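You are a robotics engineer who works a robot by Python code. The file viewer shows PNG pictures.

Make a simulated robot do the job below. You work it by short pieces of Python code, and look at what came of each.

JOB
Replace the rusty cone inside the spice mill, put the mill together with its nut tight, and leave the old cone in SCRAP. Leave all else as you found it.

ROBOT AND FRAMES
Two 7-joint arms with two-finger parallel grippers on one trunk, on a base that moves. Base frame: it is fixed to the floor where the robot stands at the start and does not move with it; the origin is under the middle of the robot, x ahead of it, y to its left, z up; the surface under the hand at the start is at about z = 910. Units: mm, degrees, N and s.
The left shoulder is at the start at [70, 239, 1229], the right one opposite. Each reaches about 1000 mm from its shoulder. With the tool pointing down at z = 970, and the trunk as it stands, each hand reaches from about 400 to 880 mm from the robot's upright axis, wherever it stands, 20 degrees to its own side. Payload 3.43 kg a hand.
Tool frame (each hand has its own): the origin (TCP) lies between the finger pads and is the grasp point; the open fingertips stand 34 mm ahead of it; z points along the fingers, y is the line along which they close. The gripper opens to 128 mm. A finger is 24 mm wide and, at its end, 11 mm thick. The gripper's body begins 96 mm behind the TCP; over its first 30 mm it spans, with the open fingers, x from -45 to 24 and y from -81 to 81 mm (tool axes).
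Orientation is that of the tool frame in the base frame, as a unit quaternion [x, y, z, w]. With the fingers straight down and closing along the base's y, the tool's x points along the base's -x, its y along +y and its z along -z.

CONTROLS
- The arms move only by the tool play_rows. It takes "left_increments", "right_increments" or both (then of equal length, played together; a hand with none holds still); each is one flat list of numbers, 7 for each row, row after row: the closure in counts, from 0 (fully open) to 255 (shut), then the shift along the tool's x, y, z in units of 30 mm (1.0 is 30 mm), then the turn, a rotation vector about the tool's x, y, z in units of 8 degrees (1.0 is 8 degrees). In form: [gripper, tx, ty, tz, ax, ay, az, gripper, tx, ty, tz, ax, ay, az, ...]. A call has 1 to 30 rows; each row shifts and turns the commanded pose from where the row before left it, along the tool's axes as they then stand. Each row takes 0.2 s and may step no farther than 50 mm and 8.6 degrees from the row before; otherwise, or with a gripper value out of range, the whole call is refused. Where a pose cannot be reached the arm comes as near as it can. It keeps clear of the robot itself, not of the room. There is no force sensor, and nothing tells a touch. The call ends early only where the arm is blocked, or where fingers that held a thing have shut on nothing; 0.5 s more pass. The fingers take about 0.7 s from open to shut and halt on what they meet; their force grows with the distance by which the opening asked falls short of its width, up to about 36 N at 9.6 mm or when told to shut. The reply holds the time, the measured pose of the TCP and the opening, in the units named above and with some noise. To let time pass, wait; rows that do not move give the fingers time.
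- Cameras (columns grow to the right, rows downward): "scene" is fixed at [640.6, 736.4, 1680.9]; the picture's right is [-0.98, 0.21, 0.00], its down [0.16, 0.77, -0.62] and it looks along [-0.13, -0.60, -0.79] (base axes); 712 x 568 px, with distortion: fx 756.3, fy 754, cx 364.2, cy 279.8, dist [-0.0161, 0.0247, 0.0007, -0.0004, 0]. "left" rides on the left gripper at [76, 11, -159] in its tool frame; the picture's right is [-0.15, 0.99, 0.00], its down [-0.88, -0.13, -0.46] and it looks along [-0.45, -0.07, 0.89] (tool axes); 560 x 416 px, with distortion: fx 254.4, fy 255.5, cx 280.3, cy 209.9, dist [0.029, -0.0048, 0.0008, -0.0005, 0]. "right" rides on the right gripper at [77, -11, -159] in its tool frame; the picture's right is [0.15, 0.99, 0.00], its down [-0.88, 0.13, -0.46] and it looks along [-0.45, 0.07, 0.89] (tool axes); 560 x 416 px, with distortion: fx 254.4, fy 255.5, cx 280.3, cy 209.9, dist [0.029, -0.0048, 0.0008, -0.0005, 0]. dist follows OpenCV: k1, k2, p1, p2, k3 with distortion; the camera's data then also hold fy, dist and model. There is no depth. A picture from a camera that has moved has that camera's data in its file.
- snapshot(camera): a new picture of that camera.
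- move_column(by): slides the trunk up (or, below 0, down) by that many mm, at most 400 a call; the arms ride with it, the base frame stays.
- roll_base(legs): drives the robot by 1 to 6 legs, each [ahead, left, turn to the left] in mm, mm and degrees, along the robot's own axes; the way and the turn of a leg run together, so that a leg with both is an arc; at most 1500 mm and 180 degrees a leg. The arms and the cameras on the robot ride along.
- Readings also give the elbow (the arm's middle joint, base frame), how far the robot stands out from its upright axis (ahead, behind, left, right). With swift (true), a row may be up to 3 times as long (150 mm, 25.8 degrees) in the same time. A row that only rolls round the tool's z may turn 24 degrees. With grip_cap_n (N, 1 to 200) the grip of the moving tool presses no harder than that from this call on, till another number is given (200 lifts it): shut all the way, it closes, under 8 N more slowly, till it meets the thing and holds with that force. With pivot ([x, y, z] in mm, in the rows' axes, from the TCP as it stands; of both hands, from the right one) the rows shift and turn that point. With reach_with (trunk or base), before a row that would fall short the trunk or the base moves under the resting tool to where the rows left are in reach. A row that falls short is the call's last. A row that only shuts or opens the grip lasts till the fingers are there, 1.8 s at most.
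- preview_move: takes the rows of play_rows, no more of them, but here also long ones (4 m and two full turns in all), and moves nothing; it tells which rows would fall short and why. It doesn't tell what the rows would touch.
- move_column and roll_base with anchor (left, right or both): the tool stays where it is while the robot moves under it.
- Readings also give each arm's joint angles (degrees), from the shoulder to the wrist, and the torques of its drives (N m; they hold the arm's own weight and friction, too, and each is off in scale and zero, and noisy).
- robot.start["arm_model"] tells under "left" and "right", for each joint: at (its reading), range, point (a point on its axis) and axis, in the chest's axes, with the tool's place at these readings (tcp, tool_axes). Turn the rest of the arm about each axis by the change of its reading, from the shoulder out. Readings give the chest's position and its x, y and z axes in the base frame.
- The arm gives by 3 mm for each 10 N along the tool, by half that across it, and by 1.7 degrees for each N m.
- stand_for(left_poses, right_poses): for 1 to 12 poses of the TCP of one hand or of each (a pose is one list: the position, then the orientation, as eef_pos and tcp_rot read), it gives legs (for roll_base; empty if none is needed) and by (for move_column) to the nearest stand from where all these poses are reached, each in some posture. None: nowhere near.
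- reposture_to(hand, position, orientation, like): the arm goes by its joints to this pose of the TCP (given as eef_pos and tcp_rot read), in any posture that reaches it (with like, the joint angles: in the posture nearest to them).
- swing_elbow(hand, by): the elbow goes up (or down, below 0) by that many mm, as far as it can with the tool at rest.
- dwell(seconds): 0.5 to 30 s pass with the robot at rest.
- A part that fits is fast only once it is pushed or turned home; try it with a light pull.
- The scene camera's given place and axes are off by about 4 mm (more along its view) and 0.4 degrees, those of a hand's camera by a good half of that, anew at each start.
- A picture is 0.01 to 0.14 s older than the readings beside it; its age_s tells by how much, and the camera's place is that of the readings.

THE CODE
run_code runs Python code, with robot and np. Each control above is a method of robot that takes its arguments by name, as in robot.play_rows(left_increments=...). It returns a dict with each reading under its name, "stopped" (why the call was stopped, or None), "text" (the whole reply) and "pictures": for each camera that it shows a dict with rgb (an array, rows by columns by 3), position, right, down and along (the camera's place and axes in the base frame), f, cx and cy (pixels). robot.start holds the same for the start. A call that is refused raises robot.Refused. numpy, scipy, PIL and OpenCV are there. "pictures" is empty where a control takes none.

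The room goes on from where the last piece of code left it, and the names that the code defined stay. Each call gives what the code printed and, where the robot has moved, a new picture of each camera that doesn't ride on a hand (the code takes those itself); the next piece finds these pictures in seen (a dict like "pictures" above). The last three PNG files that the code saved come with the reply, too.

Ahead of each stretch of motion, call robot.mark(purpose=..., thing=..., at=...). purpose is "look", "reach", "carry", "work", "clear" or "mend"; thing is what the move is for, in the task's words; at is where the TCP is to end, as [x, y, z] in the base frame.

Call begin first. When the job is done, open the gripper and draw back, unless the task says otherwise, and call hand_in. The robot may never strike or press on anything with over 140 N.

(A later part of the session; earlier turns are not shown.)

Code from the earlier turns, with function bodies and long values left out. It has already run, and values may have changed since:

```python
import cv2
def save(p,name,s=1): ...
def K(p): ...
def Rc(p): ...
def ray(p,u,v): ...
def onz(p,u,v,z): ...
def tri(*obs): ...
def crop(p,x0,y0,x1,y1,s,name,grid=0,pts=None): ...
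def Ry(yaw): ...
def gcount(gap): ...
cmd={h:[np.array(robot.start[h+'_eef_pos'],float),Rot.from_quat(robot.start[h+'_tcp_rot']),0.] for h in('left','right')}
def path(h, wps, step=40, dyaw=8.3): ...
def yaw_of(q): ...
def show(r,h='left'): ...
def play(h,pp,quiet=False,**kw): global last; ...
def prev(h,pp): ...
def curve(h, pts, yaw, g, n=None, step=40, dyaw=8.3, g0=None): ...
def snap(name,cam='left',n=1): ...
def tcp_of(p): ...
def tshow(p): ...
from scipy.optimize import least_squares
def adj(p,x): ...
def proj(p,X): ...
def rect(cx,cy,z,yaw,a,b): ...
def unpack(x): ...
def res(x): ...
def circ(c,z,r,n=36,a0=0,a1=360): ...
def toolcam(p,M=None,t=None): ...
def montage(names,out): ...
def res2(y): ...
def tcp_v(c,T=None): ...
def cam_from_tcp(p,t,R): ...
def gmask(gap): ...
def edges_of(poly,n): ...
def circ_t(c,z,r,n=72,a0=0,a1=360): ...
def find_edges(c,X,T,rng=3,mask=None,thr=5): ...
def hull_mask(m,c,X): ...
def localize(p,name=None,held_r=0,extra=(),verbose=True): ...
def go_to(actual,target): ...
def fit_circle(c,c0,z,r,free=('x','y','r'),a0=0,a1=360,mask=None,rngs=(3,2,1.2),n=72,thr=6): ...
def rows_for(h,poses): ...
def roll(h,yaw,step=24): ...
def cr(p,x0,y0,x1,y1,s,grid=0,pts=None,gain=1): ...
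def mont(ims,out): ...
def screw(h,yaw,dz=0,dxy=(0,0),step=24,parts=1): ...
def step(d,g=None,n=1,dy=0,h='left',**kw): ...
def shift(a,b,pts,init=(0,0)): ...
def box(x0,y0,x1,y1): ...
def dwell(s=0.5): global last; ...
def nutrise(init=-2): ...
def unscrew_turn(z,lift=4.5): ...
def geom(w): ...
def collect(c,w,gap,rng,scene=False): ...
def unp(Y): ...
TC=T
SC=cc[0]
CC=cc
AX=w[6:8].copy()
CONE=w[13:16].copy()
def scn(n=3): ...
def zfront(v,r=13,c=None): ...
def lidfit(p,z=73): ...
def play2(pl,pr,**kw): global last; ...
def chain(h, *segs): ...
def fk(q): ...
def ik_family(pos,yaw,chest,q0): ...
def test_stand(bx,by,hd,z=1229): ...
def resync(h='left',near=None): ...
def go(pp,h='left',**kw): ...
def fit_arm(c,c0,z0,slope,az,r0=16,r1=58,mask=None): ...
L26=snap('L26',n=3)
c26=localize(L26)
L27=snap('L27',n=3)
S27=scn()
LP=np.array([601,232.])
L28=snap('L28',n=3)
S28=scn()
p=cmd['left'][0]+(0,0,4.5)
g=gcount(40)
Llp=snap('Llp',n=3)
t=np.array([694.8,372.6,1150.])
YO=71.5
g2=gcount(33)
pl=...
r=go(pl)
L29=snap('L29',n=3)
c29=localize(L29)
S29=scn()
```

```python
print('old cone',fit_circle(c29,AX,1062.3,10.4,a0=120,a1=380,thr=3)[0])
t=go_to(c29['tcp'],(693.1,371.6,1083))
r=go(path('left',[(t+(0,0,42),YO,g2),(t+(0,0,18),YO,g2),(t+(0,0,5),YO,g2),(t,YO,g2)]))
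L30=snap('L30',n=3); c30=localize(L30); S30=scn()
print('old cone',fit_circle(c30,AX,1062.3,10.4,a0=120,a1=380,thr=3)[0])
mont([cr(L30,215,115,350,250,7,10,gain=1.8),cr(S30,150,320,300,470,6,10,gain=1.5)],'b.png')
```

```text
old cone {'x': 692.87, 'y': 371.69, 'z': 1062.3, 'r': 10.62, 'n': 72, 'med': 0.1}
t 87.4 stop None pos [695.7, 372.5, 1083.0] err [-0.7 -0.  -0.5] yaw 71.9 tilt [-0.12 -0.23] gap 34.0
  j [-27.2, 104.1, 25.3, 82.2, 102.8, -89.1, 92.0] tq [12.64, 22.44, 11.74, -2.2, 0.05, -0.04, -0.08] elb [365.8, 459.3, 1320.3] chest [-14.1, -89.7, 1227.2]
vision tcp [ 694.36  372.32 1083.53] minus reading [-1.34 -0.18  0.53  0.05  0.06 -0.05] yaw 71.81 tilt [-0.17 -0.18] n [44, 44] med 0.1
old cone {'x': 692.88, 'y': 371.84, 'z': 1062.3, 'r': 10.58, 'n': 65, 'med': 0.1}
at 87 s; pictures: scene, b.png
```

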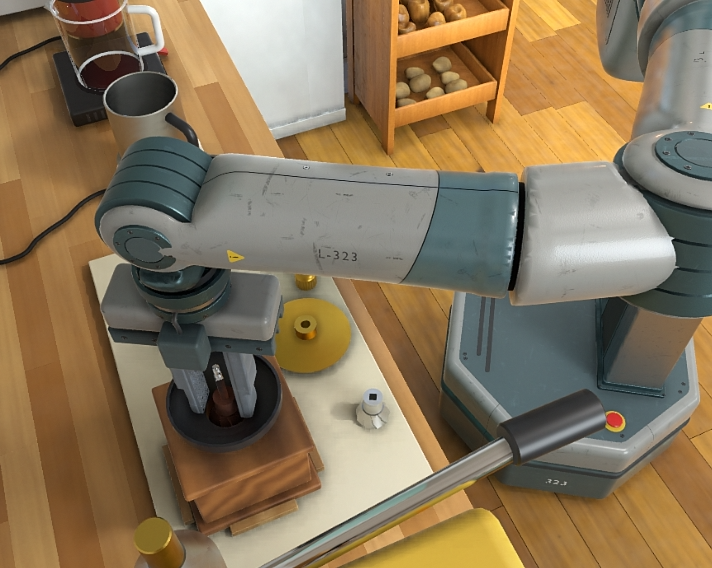

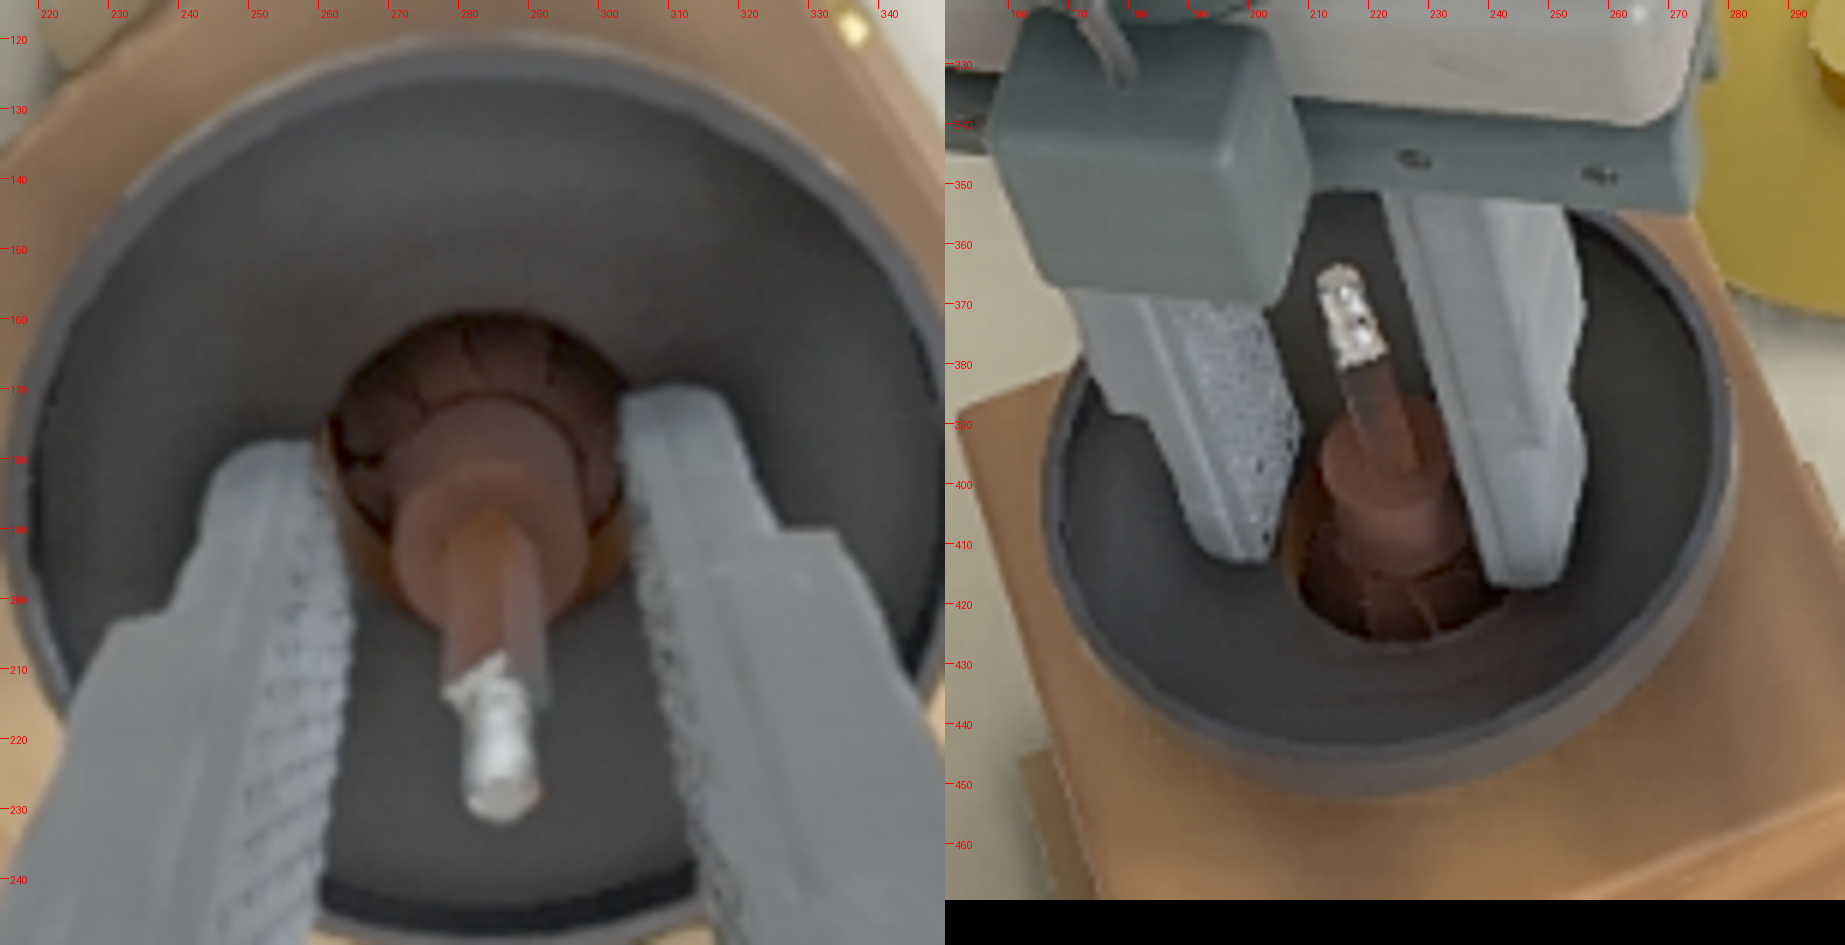

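```python
t=cmd['left'][0]+(-1.3,-.4,-.5)
r=go([(t,YO,gcount(28)),(t,YO,255)])
L31=snap('L31',n=3); c31=localize(L31); CONE_ON=cmd['left'][0].copy(); S31=scn()
assert 18<r['left_finger_gap']<22.5
robot.mark(purpose='carry',thing='rusty cone',at=[730,160,987])
r=go(path('left',[(t+(0,0,12),YO,255,4)]))
L32=snap('L32',n=3); c32=localize(L32); S32=scn()
def rim(S): v=fit_circle(S,AX,1064,52.9,free=('x','y'),a0=-20,a1=25,n=20)[0]; return shift(S28,S,box(175,440,320,520))
print(rim(S32))
mont([cr(L32,215,115,350,250,7,10,gain=1.8),cr(S32,150,320,300,470,6,10,gain=1.5)],'b.png')
```

```text
t 88.1 stop None pos [693.1, 372.9, 1084.3] err [-2.   0.8  1.3] yaw 71.9 tilt [-0.12 -0.23] gap 19.8
  j [-26.8, 103.9, 25.2, 82.6, 102.6, -89.3, 92.2] tq [13.02, 22.68, 11.82, -1.87, 0.26, -0.23, 0.0] elb [363.0, 460.3, 1319.4] chest [-13.9, -89.4, 1227.1]
vision tcp [ 692.82  371.96 1083.74] minus reading [-0.28 -0.94 -0.56  0.04 -0.03 -0.04] yaw 71.82 tilt [-0.09 -0.19] n [43, 44] med 0.1
t 89.1 stop None pos [694.2, 372.3, 1094.0] err [-0.9  0.2 -1. ] yaw 71.9 tilt [-0.09 -0.07] gap 19.8
  j [-26.9, 103.7, 27.4, 82.4, 102.0, -91.3, 92.5] tq [12.65, 23.15, 13.4, -1.06, 0.97, -0.44, -0.03] elb [363.0, 460.3, 1319.4] chest [-11.4, -89.7, 1227.3]
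vision tcp [ 692.83  371.83 1094.22] minus reading [-1.37 -0.47  0.22  0.02 -0.06 -0.01] yaw 71.85 tilt [-0.04 -0.04] n [44, 45] med 0.11
(array([-0.36,  0.07]), np.float64(3.4))
at 89 s; pictures: scene, b.png
```

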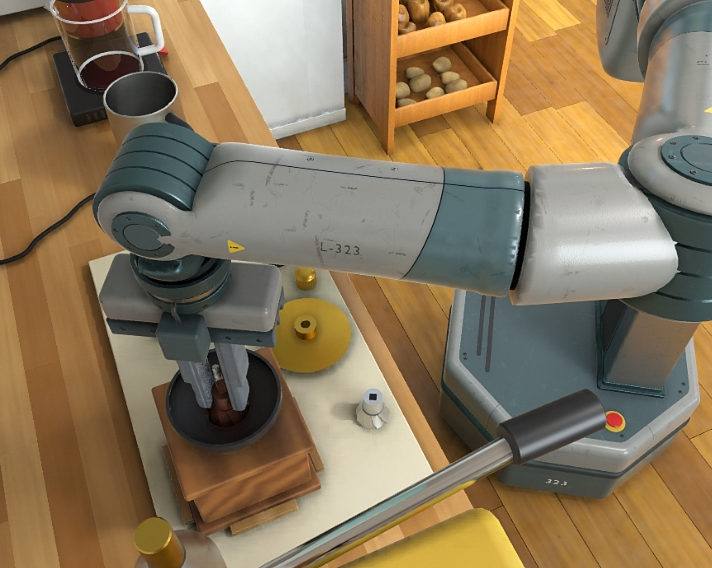

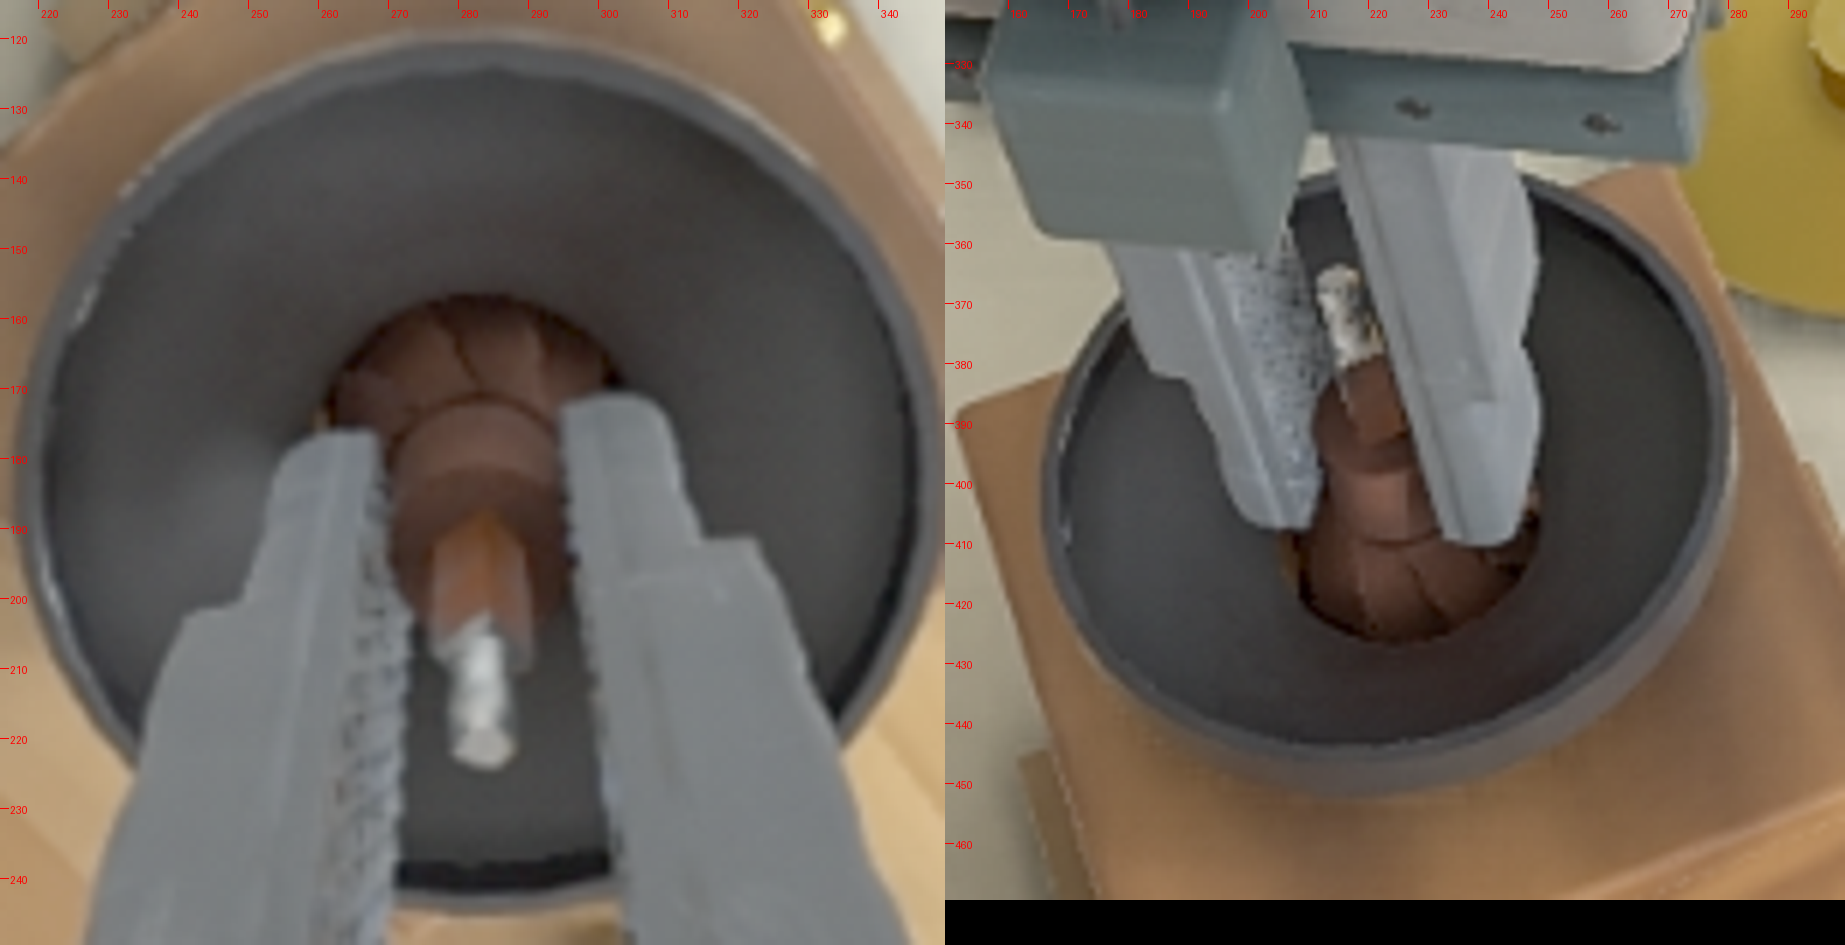

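```python
t=cmd['left'][0]+(-.6,0,0)
r=go(path('left',[(t+(0,0,8),YO,255),(t+(0,0,92),YO,255,12)]))
L33=snap('L33',n=3); c33=localize(L33,held_r=22); S33=scn(); print(rim(S33))
mont([cr(L33,215,105,350,240,7,10,gain=1.8),cr(S33,150,290,300,470,5,10,gain=1.5)],'b.png')
tr=[tri((SC,177.5,260.3),(CC[3],420,66)),tri((SC,234.5,275),(CC[3],424.5,151.5)),tri((SC,139.8,317),(CC[3],378.5,117.5))]
print([onz(SC,u,v,952).round() for u,v in((177.5,260.3),(234.5,275),(139.8,317))],[onz(CC[3],u,v,952).round() for u,v in((420,66),(469,105),(424.5,151.5),(382,117.5))])
```

```text
t 91.4 stop None pos [695.3, 371.1, 1187.1] err [ 0.8 -1.   0.1] yaw 71.9 tilt [-0.28 -0.2 ] gap 19.8
  j [-22.8, 109.8, 29.0, 75.9, 106.8, -98.9, 89.5] tq [13.21, 23.75, 11.49, -2.53, -0.01, 0.06, -0.03] elb [366.9, 441.5, 1364.5] chest [-11.8, -90.2, 1227.3]
vision tcp [ 694.64  370.89 1186.98] minus reading [-0.66 -0.21 -0.12  0.02  0.01 -0.07] yaw 71.80 tilt [-0.29 -0.18] n [41, 60] med 0.1
(array([-0.13, -0.08]), np.float64(4.9))
[array([740., 102., 952.]), array([673., 141., 952.]), array([789., 180., 952.])] [array([789., 185., 952.]), array([742., 102., 952.]), array([675., 146., 952.]), array([723., 222., 952.])]
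at 91 s; pictures: scene, b.png
```

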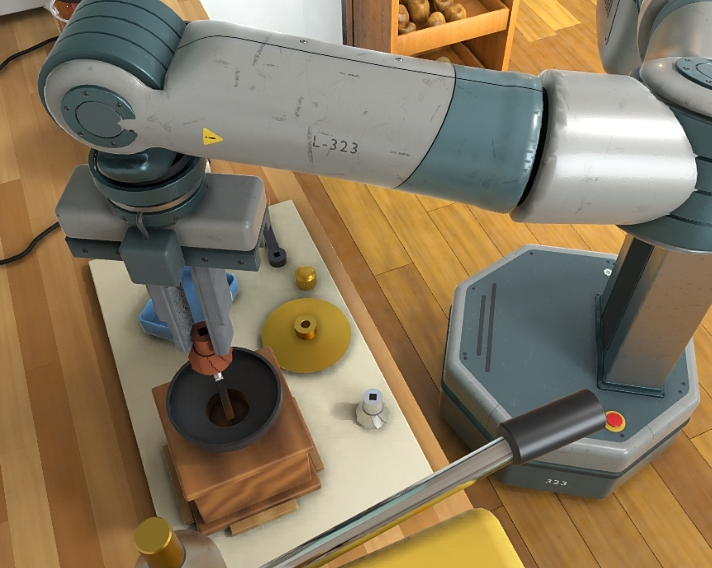

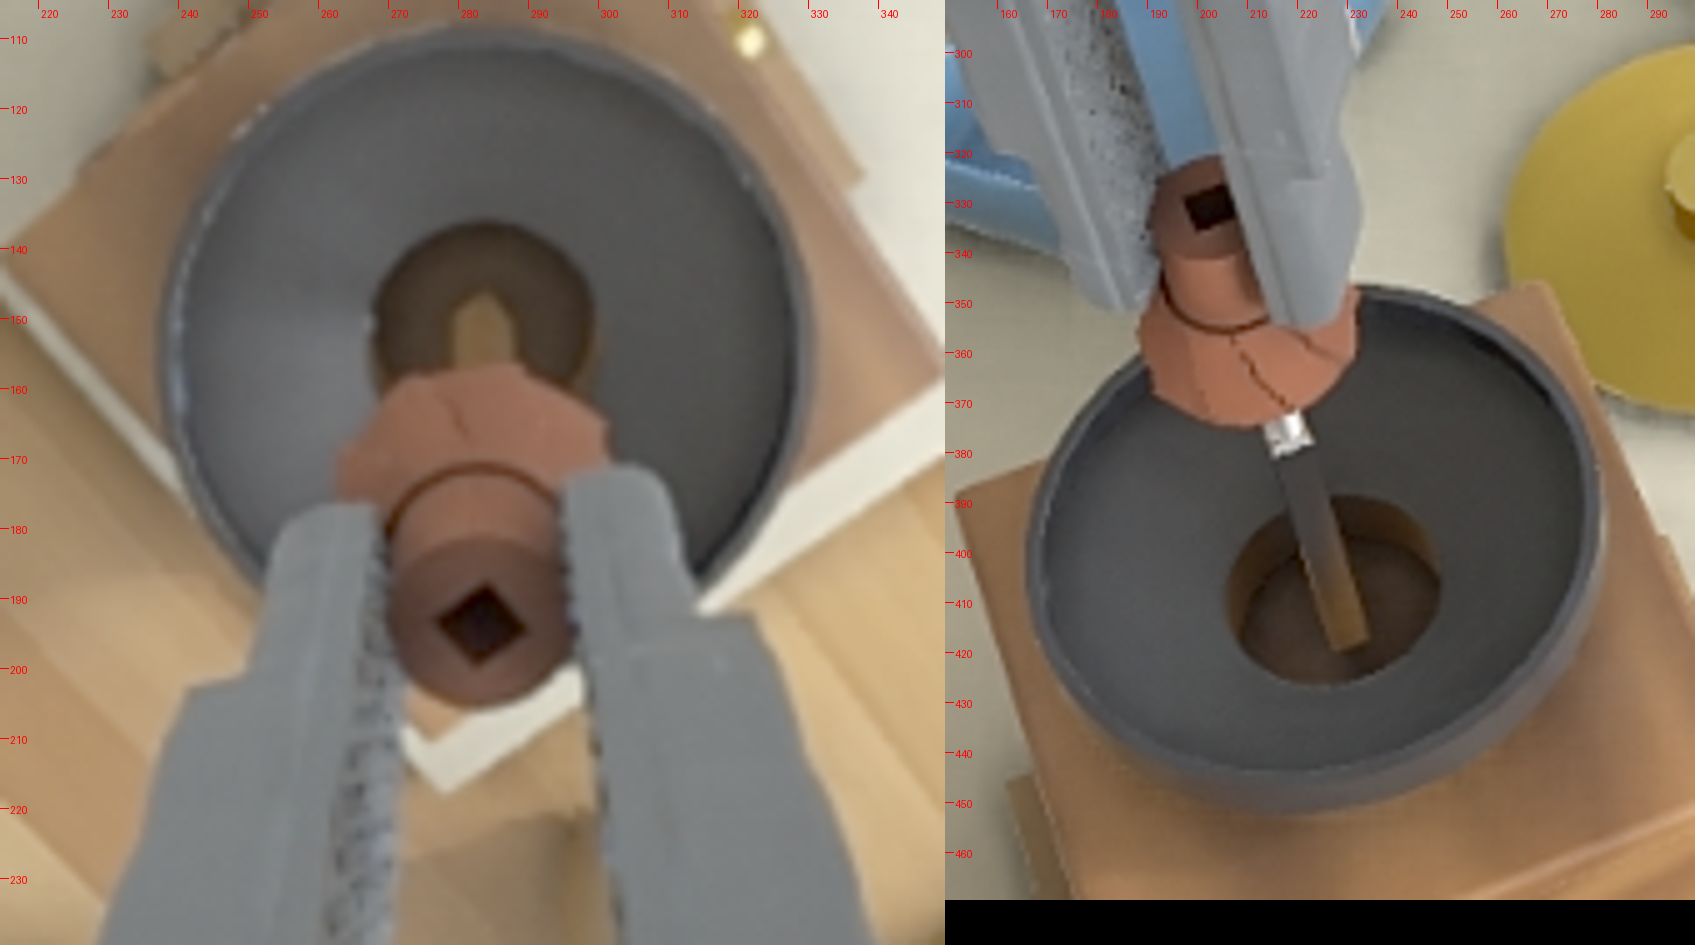

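```python
TP=np.array([733,163.]); p=cmd['left'][0].copy()
pl=chain('left',lambda:curve('left',[p+(3,-25,22),(728,190,1195),(*TP,1120),(*TP,1012)],60,255,step=34),
 lambda:path('left',[((*TP,997),60,255),((*TP,990),60,255),((*TP,986.5),60,255)]))
print([p.round() for p,_,_ in pl])
r=go(pl)
L34=snap('L34',n=3); c34=localize(L34,held_r=22); S34=scn(6)
mont([cr(L34,190,90,380,260,5,10,gain=1.2),cr(S34,110,230,270,370,6,10)],'b.png')
mont([cr(S34,195,355,255,430,12,5,gain=1.8),cr(S34,348,382,398,432,18,5)],'a.png')
```

```text
[array([ 700.,  341., 1195.]), array([ 705.,  309., 1194.]), array([ 711.,  277., 1187.]), array([ 717.,  247., 1176.]), array([ 722.,  219., 1159.]), array([ 727.,  196., 1136.]), array([ 730.,  179., 1108.]), array([ 732.,  169., 1077.]), array([ 733.,  164., 1045.]), array([ 733.,  163., 1012.]), array([733., 163., 997.]), array([733., 163., 990.]), array([733., 163., 986.])]
t 94.2 stop None pos [734.2, 161.5, 989.9] err [ 1.2 -1.5  3.4] yaw 60.0 tilt [-0.16  0.04] gap 19.8
  j [-54.9, 123.8, 34.5, 88.8, 110.9, -66.6, 100.8] tq [18.63, 10.72, 9.98, -3.36, 0.08, 0.22, -0.07] elb [471.6, 342.6, 1351.8] chest [-12.4, -90.6, 1227.1]
vision tcp [733.03 161.36 989.67] minus reading [-1.17 -0.14 -0.23  0.    0.05 -0.01] yaw 59.99 tilt [-0.2   0.05] n [0, 42] med 0.09
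at 94 s; pictures: scene, b.png, a.png
```

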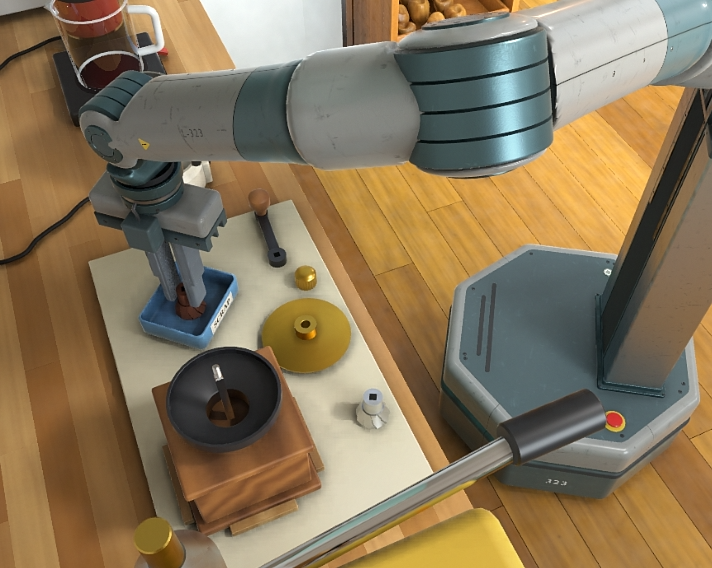

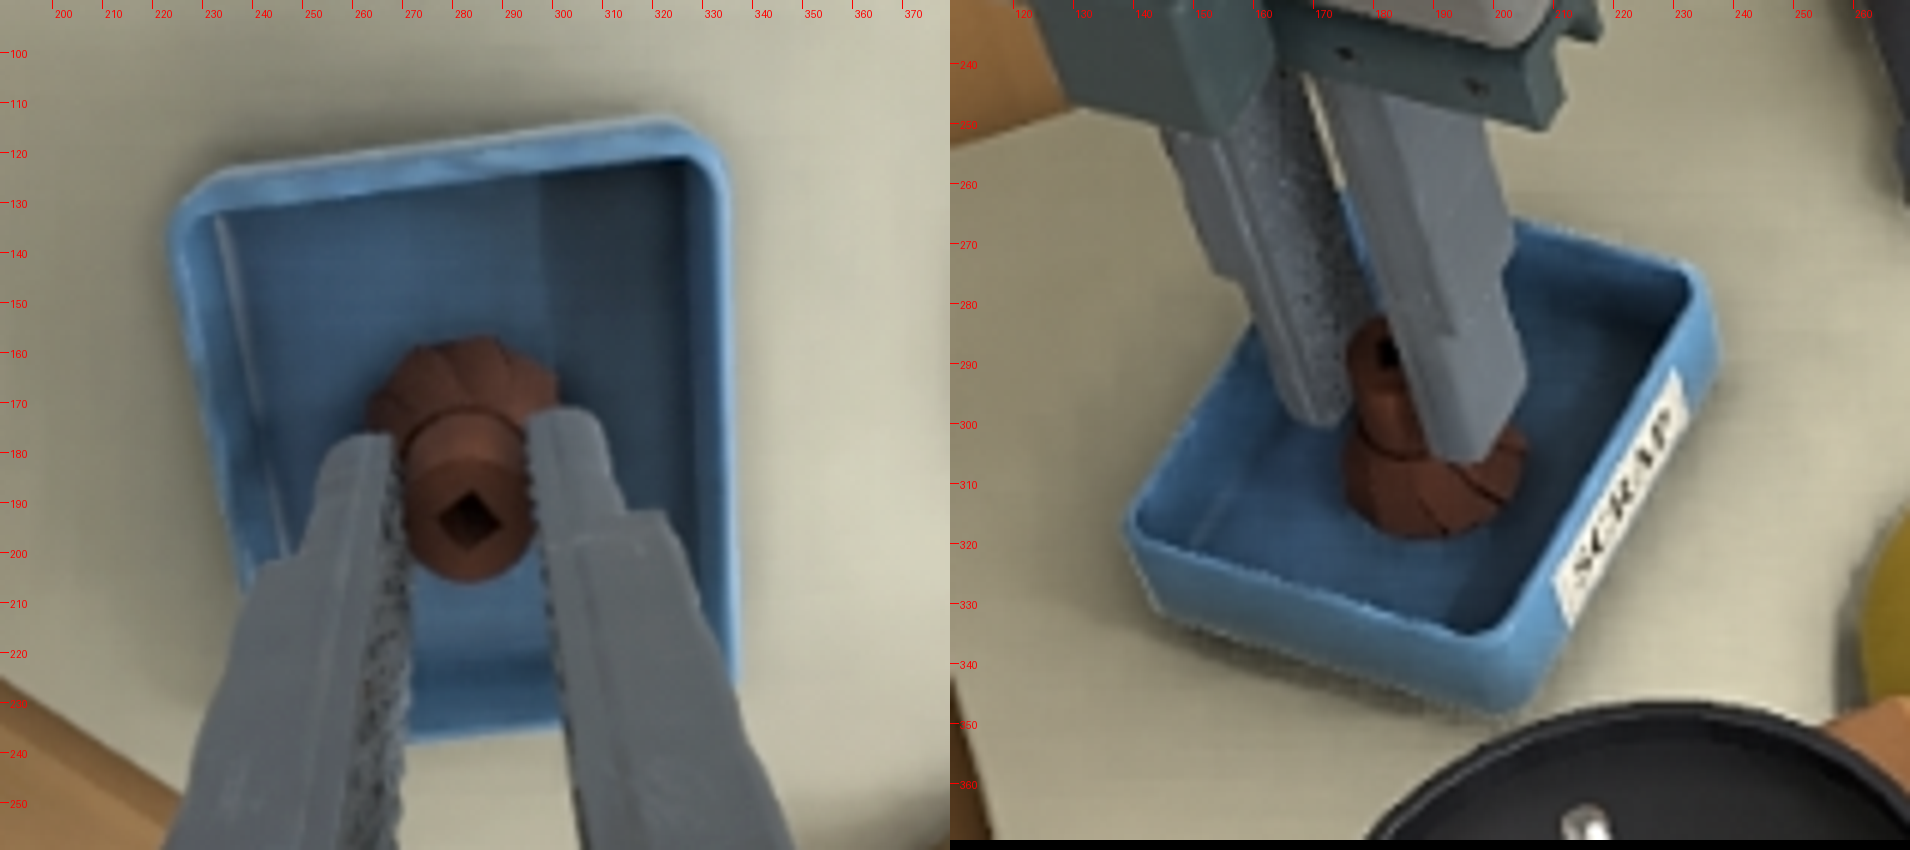

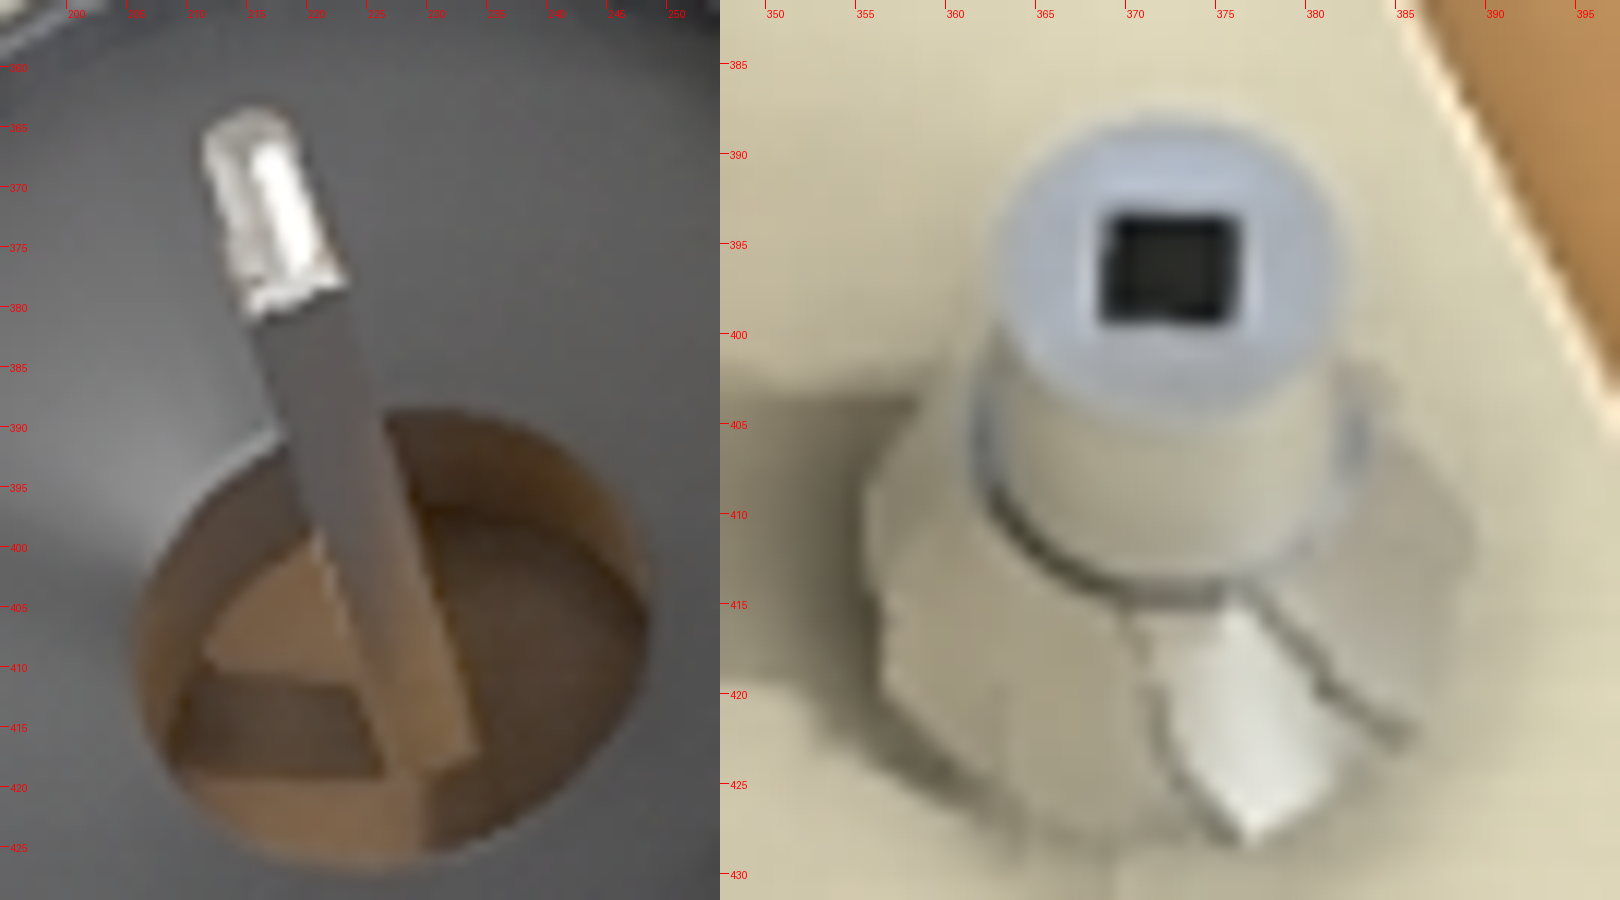

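```python
from scipy.special import erf
def fit_square(c,c0,z,ang,a=8.0,rad=8.3):
    u=proj(c,[*c0[:2],z])[0]; k=14; G=box(int(u[0])-k,int(u[1])-k,int(u[0])+k+1,int(u[1])+k+1)
    x=cv2.undistortPoints(G[:,None,:],K(c),np.array(c['dist'],float))[:,0]; d=np.c_[x,np.ones(len(x))]@Rc(c); o=np.array(c['position']); X=(o+d*((z-o[2])/d[:,2])[:,None])[:,:2]
    I=c['rgb'][G[:,1].astype(int),G[:,0].astype(int)].astype(float).mean(1); v=np.array([*c0[:2],ang,a,.6])
    for it in range(2):
        m=np.linalg.norm(X-v[:2],axis=1)<rad
        def f(v):
            cs,sn=np.cos(np.radians(v[2])),np.sin(np.radians(v[2])); D=X[m]-v[:2]; s=D@[cs,sn]; t=D@[-sn,cs]
            b=lambda s:.5*(erf((s+v[3]/2)/v[4])-erf((s-v[3]/2)/v[4])); M=b(s)*b(t)
            A=np.c_[M,1-M,(1-M)*s,(1-M)*t,M*s,M*t]; co=np.linalg.lstsq(A,I[m],rcond=None)[0]; return A@co-I[m]
        o_=least_squares(f,v,x_scale=[1,1,10,1,1]); v=o_.x
    return v.round(2),np.std(o_.fun).round(1)
def intool(p): T=dict(TC); T['rgb']=p['rgb']; return T
for nm,c in (('S',S34),('L1',CC[2]),('L6',CC[6]),('L7',CC[7]),('L16',CC[10]),('L29',c29),('L33',c33)): print(nm,fit_square(c,CONE,963.6,-12))
print('old in hand',fit_square(c33,c33['tcp'],c33['tcp'][2]-21.4,11),fit_square(intool(L33),(0,0),21.4,-30),fit_square(intool(L34),(0,0),21.4,-30))
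p=cmd['left'][0]+(0,0,-2); g=gcount(38)
r=go([(p,60,255),(p,60,255),(p,60,g)])
robot.mark(purpose='reach',thing='new cone',at=[546,349,985])
t=np.array([547,349.5,1025.]); YN=48
pl=chain('left',lambda:path('left',[(p+(0,0,28),60,g)]),lambda:curve('left',[(733,163,1080),(590,200,1095),(*t[:2],1080),t],YN,g,step=40))
print([p.round() for p,_,_ in pl])
r=go(pl)
L35=snap('L35',n=3); c35=localize(L35); S35=scn()
print(fit_square(c35,CONE,963.6,-12),fit_circle(c35,CONE,963.6,10.5)[0])
mont([cr(L35,235,120,335,230,9,10),cr(S35,110,180,460,480,3,20)],'b.png')
```

```text
S (array([545.99, 348.71, -15.1 ,   7.82,   0.5 ]), np.float64(6.1))
L1 (array([546.19, 348.68, -13.77,   7.64,   1.22]), np.float64(1.4))
L6 (array([546.08, 349.04, -16.35,   7.57,   0.64]), np.float64(2.9))
L7 (array([546.17, 349.05, -22.1 ,   6.92,   1.27]), np.float64(5.0))
L16 (array([546.12, 349.07, -20.13,   6.98,   1.22]), np.float64(5.0))
L29 (array([545.8 , 349.07, -16.96,   7.38,   0.84]), np.float64(5.4))
L33 (array([545.91, 349.12, -16.9 ,   7.43,   0.99]), np.float64(4.7))
old in hand (array([694.24, 370.42,  11.47,   7.58,   0.56]), np.float64(4.4)) (array([  0.47,   0.15, -29.71,   7.59,   0.56]), np.float64(4.4)) (array([  0.39,   0.11, -30.45,   7.55,   0.59]), np.float64(3.9))
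t 95.1 stop None pos [733.0, 162.2, 985.7] err [ 0.  -0.8  1.2] yaw 60.0 tilt [-0.16  0.04] gap 38.0
  j [-55.2, 123.7, 34.3, 89.0, 110.6, -65.9, 101.0] tq [19.12, 9.61, 10.67, -3.02, -0.03, -0.1, -0.01] elb [472.2, 342.3, 1348.7] chest [-11.9, -91.3, 1226.4]
[array([ 733.,  163., 1012.]), array([ 719.,  168., 1044.]), array([ 692.,  181., 1062.]), array([ 663.,  199., 1072.]), array([ 636.,  221., 1077.]), array([ 610.,  246., 1078.]), array([ 588.,  274., 1075.]), array([ 569.,  303., 1068.]), array([ 554.,  332., 1053.]), array([ 547.,  350., 1025.])]
t 98.0 stop None pos [546.9, 349.0, 1025.9] err [-0.1 -0.5  0.9] yaw 48.2 tilt [-0.1  -0.05] gap 38.0
  j [-28.9, 74.7, 48.4, 114.5, 84.9, -112.2, 83.7] tq [5.93, 20.92, 11.17, 0.35, 0.09, -0.01, -0.04] elb [269.3, 503.9, 1138.7] chest [-13.3, -90.2, 1228.2]
vision tcp [ 547.28  349.12 1025.49] minus reading [ 0.38  0.12 -0.41  0.03  0.04 -0.02] yaw 48.14 tilt [-0.15 -0.02] n [6, 44] med 0.02
(array([547.54, 349.09, -15.2 ,   7.66,   0.68]), np.float64(2.1)) {'x': 547.33, 'y': 349.19, 'z': 963.6, 'r': 10.59, 'n': 55, 'med': 0.14}
at 98 s; pictures: scene, b.png
```

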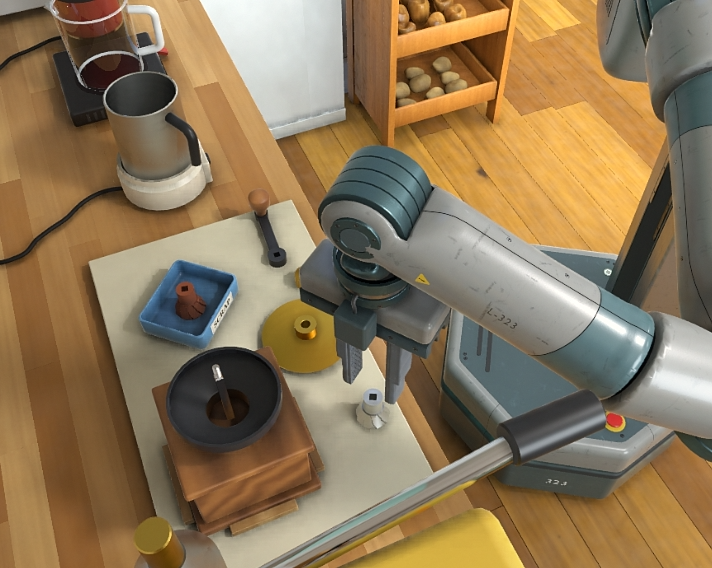

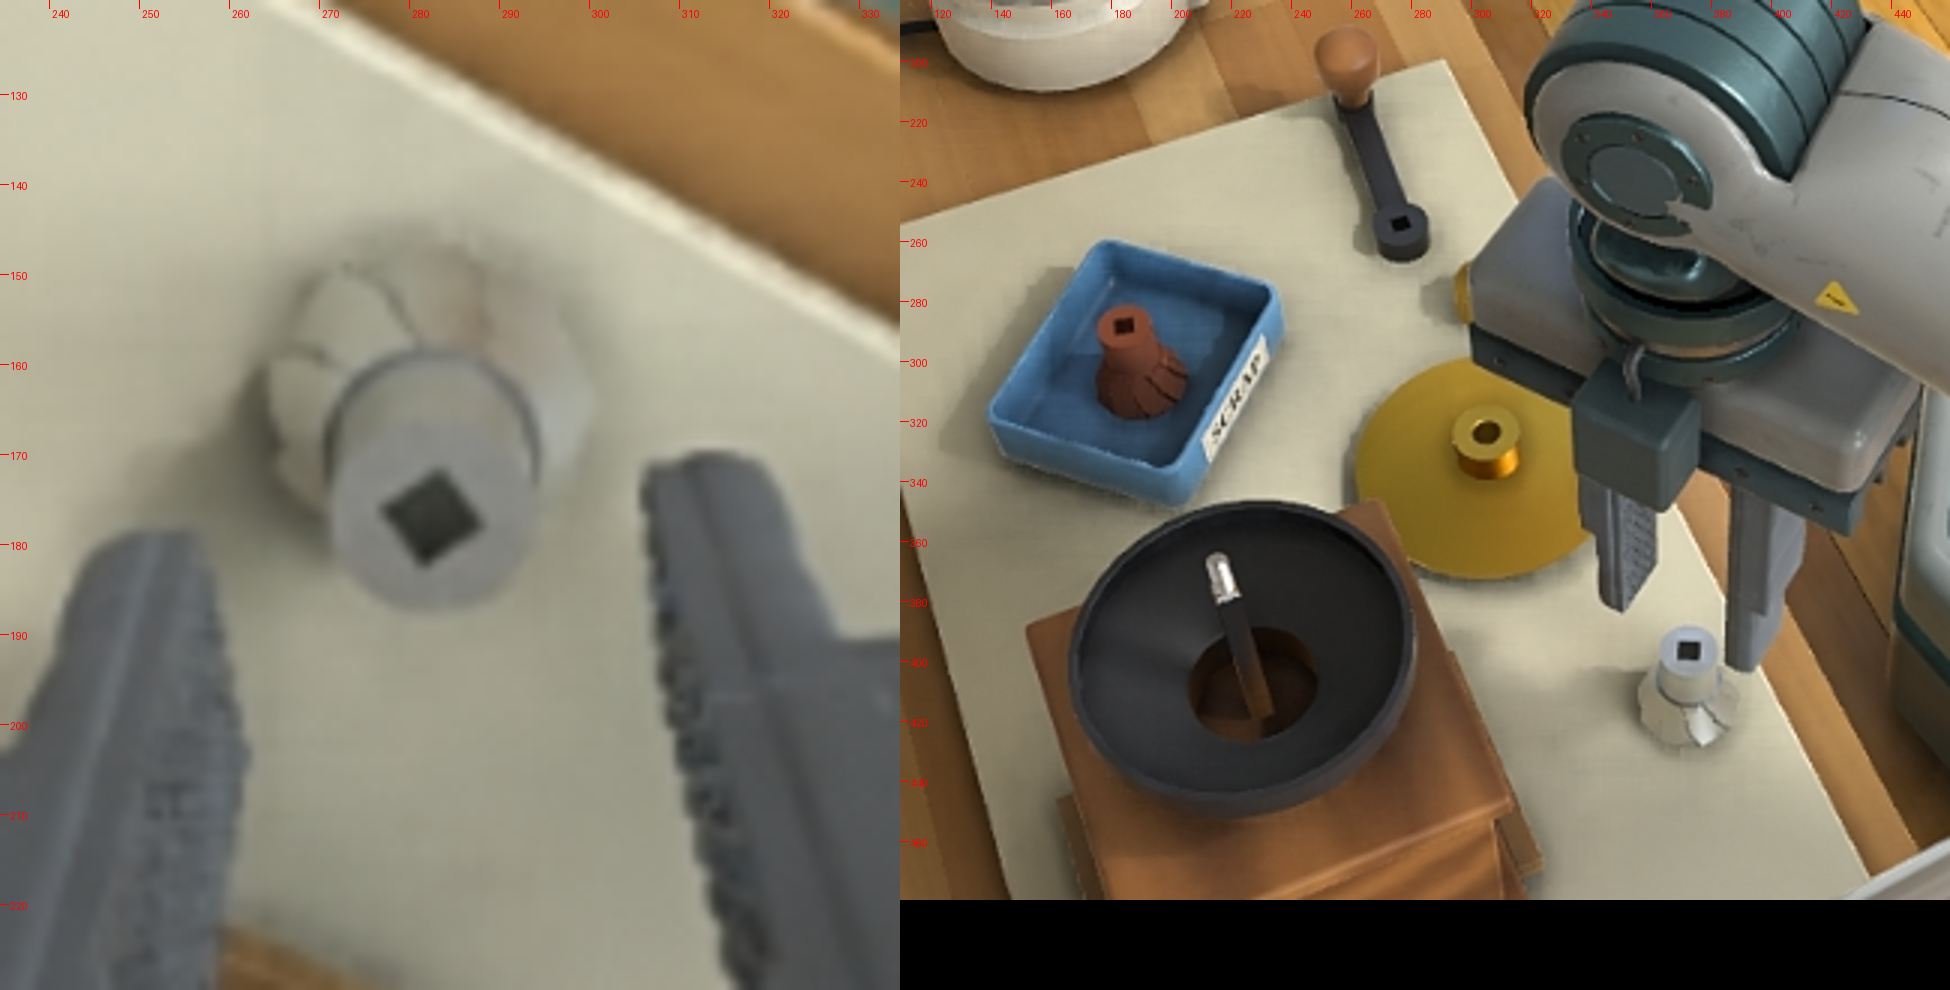

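```python
YN=44.7; g=gcount(34)
t=cmd['left'][0]+(-.2,0,-41.5)
r=go(path('left',[(t+(0,0,20),YN,g),(t+(0,0,5),YN,g),(t,YN,g)]))
L36=snap('L36',n=3); c36=localize(L36); S36=scn()
print(fit_square(intool(L36),(0,0),c36['tcp'][2]-963.6,-30))
mont([cr(L36,235,130,335,230,9,10),cr(S36,320,340,430,450,8,10)],'b.png')
```

```text
t 99.1 stop None pos [546.1, 347.5, 985.1] err [-0.7 -2.   1.6] yaw 44.7 tilt [-0.06 -0.15] gap 34.1
  j [-34.8, 73.6, 47.4, 115.1, 82.4, -105.8, 79.7] tq [4.91, 18.57, 11.7, 1.88, -0.1, 0.04, -0.17] elb [258.9, 509.5, 1133.0] chest [-13.4, -90.0, 1228.1]
vision tcp [546.1  348.08 984.43] minus reading [ 0.    0.58 -0.67  0.06  0.09 -0.02] yaw 44.65 tilt [-0.15 -0.09] n [0, 37] med 0.1
(array([ -2.32,  -0.49, -28.56,   7.66,   0.61]), np.float64(3.0))
at 99 s; pictures: scene, b.png
```

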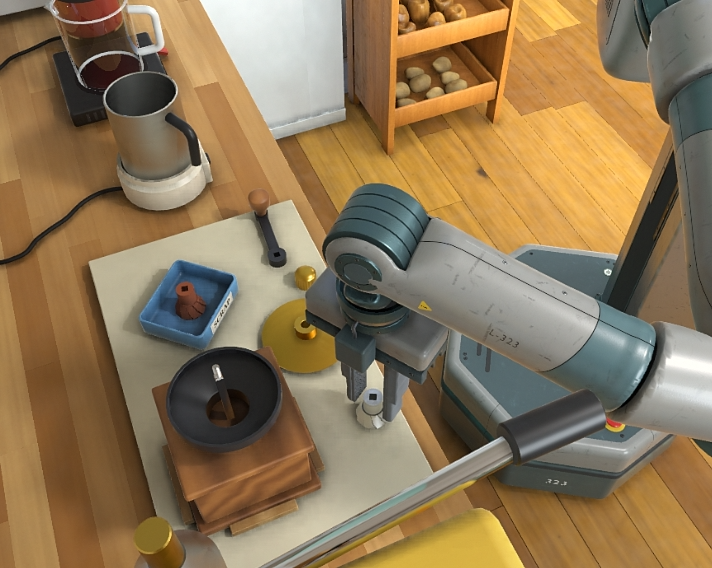

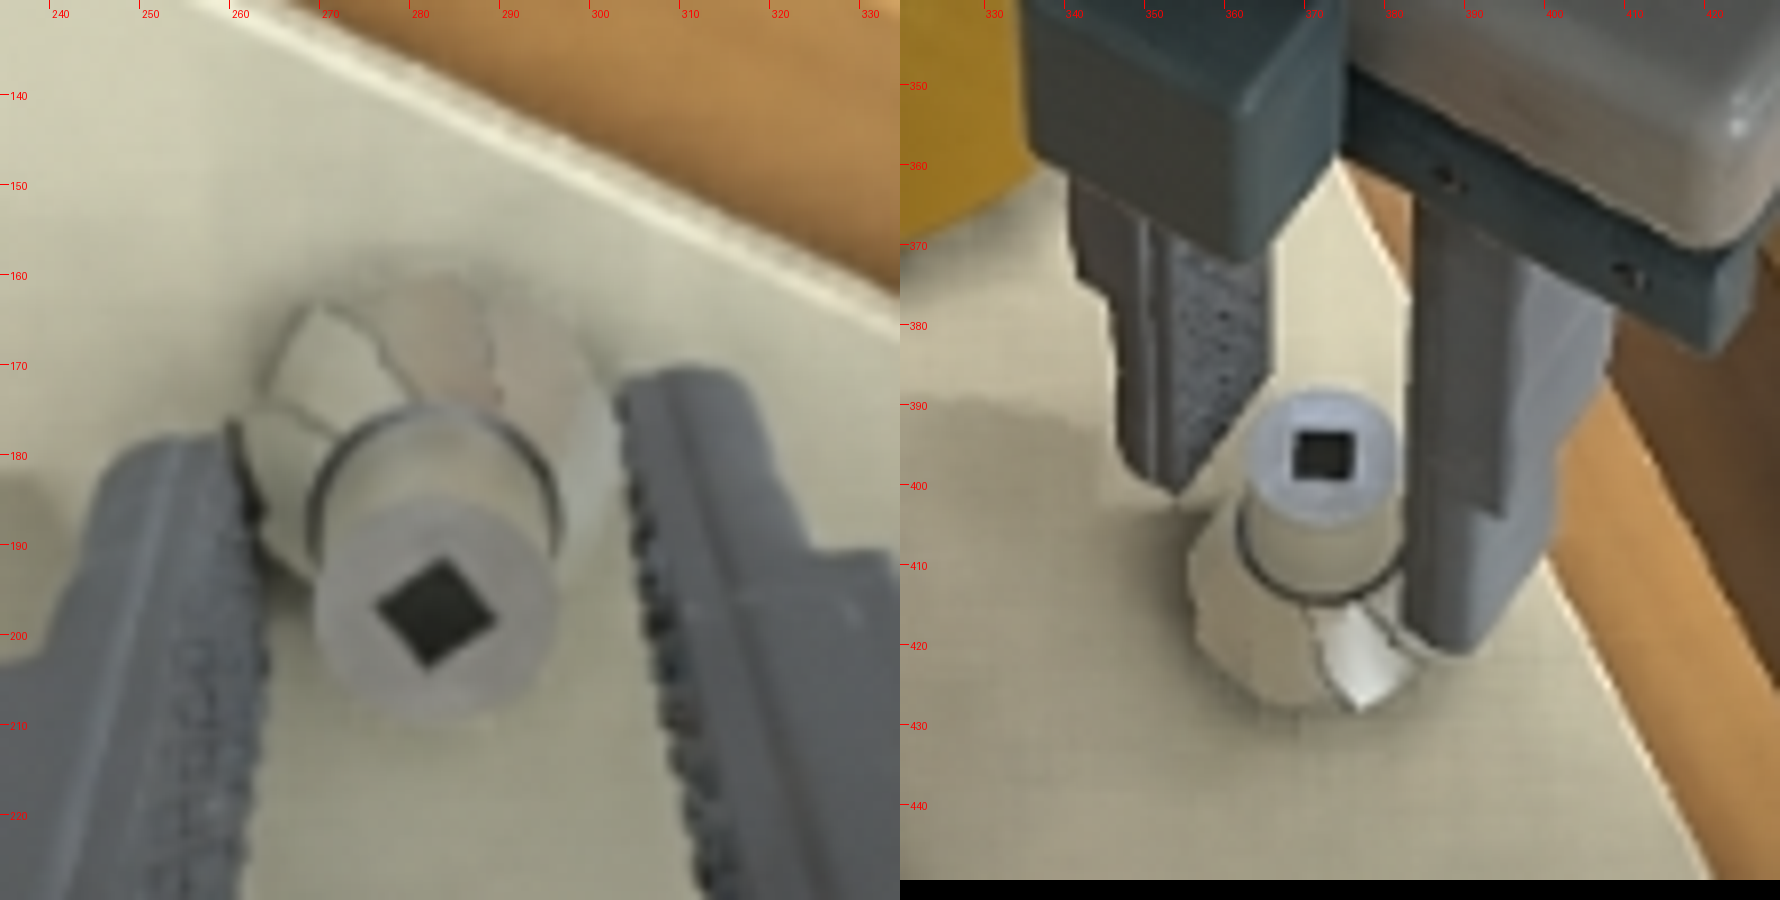

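```python
t=cmd['left'][0]+(2.0,1.4,0)
r=go([(t,YN,g),(t,YN,gcount(28)),(t,YN,255)])
assert 18<r['left_finger_gap']<22.5
L37=snap('L37',n=3); c37=localize(L37); S37=scn(); print(fit_square(intool(L37),(0,0),21.4,-30))
robot.mark(purpose='carry',thing='new cone',at=[693,372,1084])
e=np.array([694.2,372.4,1182.])
pl=chain('left',lambda:path('left',[(t+(0,0,15),YN,255)]),lambda:curve('left',[t+(0,0,150),(580,355,1215),(*e[:2],1230),e],72,255,step=32))
print([p.round() for p,_,_ in pl])
r=go(pl)
L38=snap('L38',n=4); c38=localize(L38,held_r=22); S38=scn(4); print(fit_square(intool(L38),(0,0),21.4,-30))
mont([cr(L38,235,125,335,225,9,10,gain=1.3),cr(S38,170,310,260,430,7,10,gain=1.3)],'b.png')
```

```text
t 100.8 stop None pos [547.1, 350.6, 985.8] err [-1.7 -0.3  2.3] yaw 44.7 tilt [-0.21 -0.09] gap 20.1
  j [-34.7, 73.8, 47.1, 114.5, 82.4, -105.6, 79.2] tq [5.48, 19.28, 11.14, 0.99, -0.01, 0.24, -0.01] elb [256.3, 508.4, 1135.4] chest [-13.5, -90.1, 1228.1]
vision tcp [547.89 350.24 984.18] minus reading [ 0.79 -0.36 -1.62  0.04  0.1  -0.03] yaw 44.64 tilt [-0.31 -0.05] n [0, 41] med 0.09
(array([ -0.76,   0.08, -28.72,   7.61,   0.53]), np.float64(9.3))
[array([549., 351., 998.]), array([ 549.,  351., 1029.]), array([ 552.,  351., 1060.]), array([ 557.,  352., 1090.]), array([ 565.,  353., 1120.]), array([ 578.,  355., 1148.]), array([ 595.,  358., 1173.]), array([ 619.,  361., 1192.]), array([ 646.,  365., 1204.]), array([ 677.,  370., 1204.]), array([ 694.,  372., 1182.])]
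left hand would fall short: row 7, 8 (row 7: joint 1, 6 at its end (1 is at the shoulder); short by 29.0 mm and 3.0 degrees; another posture of the arm reaches the last pose; with reach_with the robot looks for a place from which the rows are in reach)
Traceback (most recent call last):
  File "code50", line 10, in <module>
    r=go(pl)
  File "code34", line 4, in go
    if 'every row is in reach' not in r['text']: print(r['text']); raise RuntimeError('not in reach')
                                                                   ^^^^^^^^^^^^^^^^^^^^^^^^^^^^^^^^^^
RuntimeError: not in reach
at 101 s; pictures: scene
```

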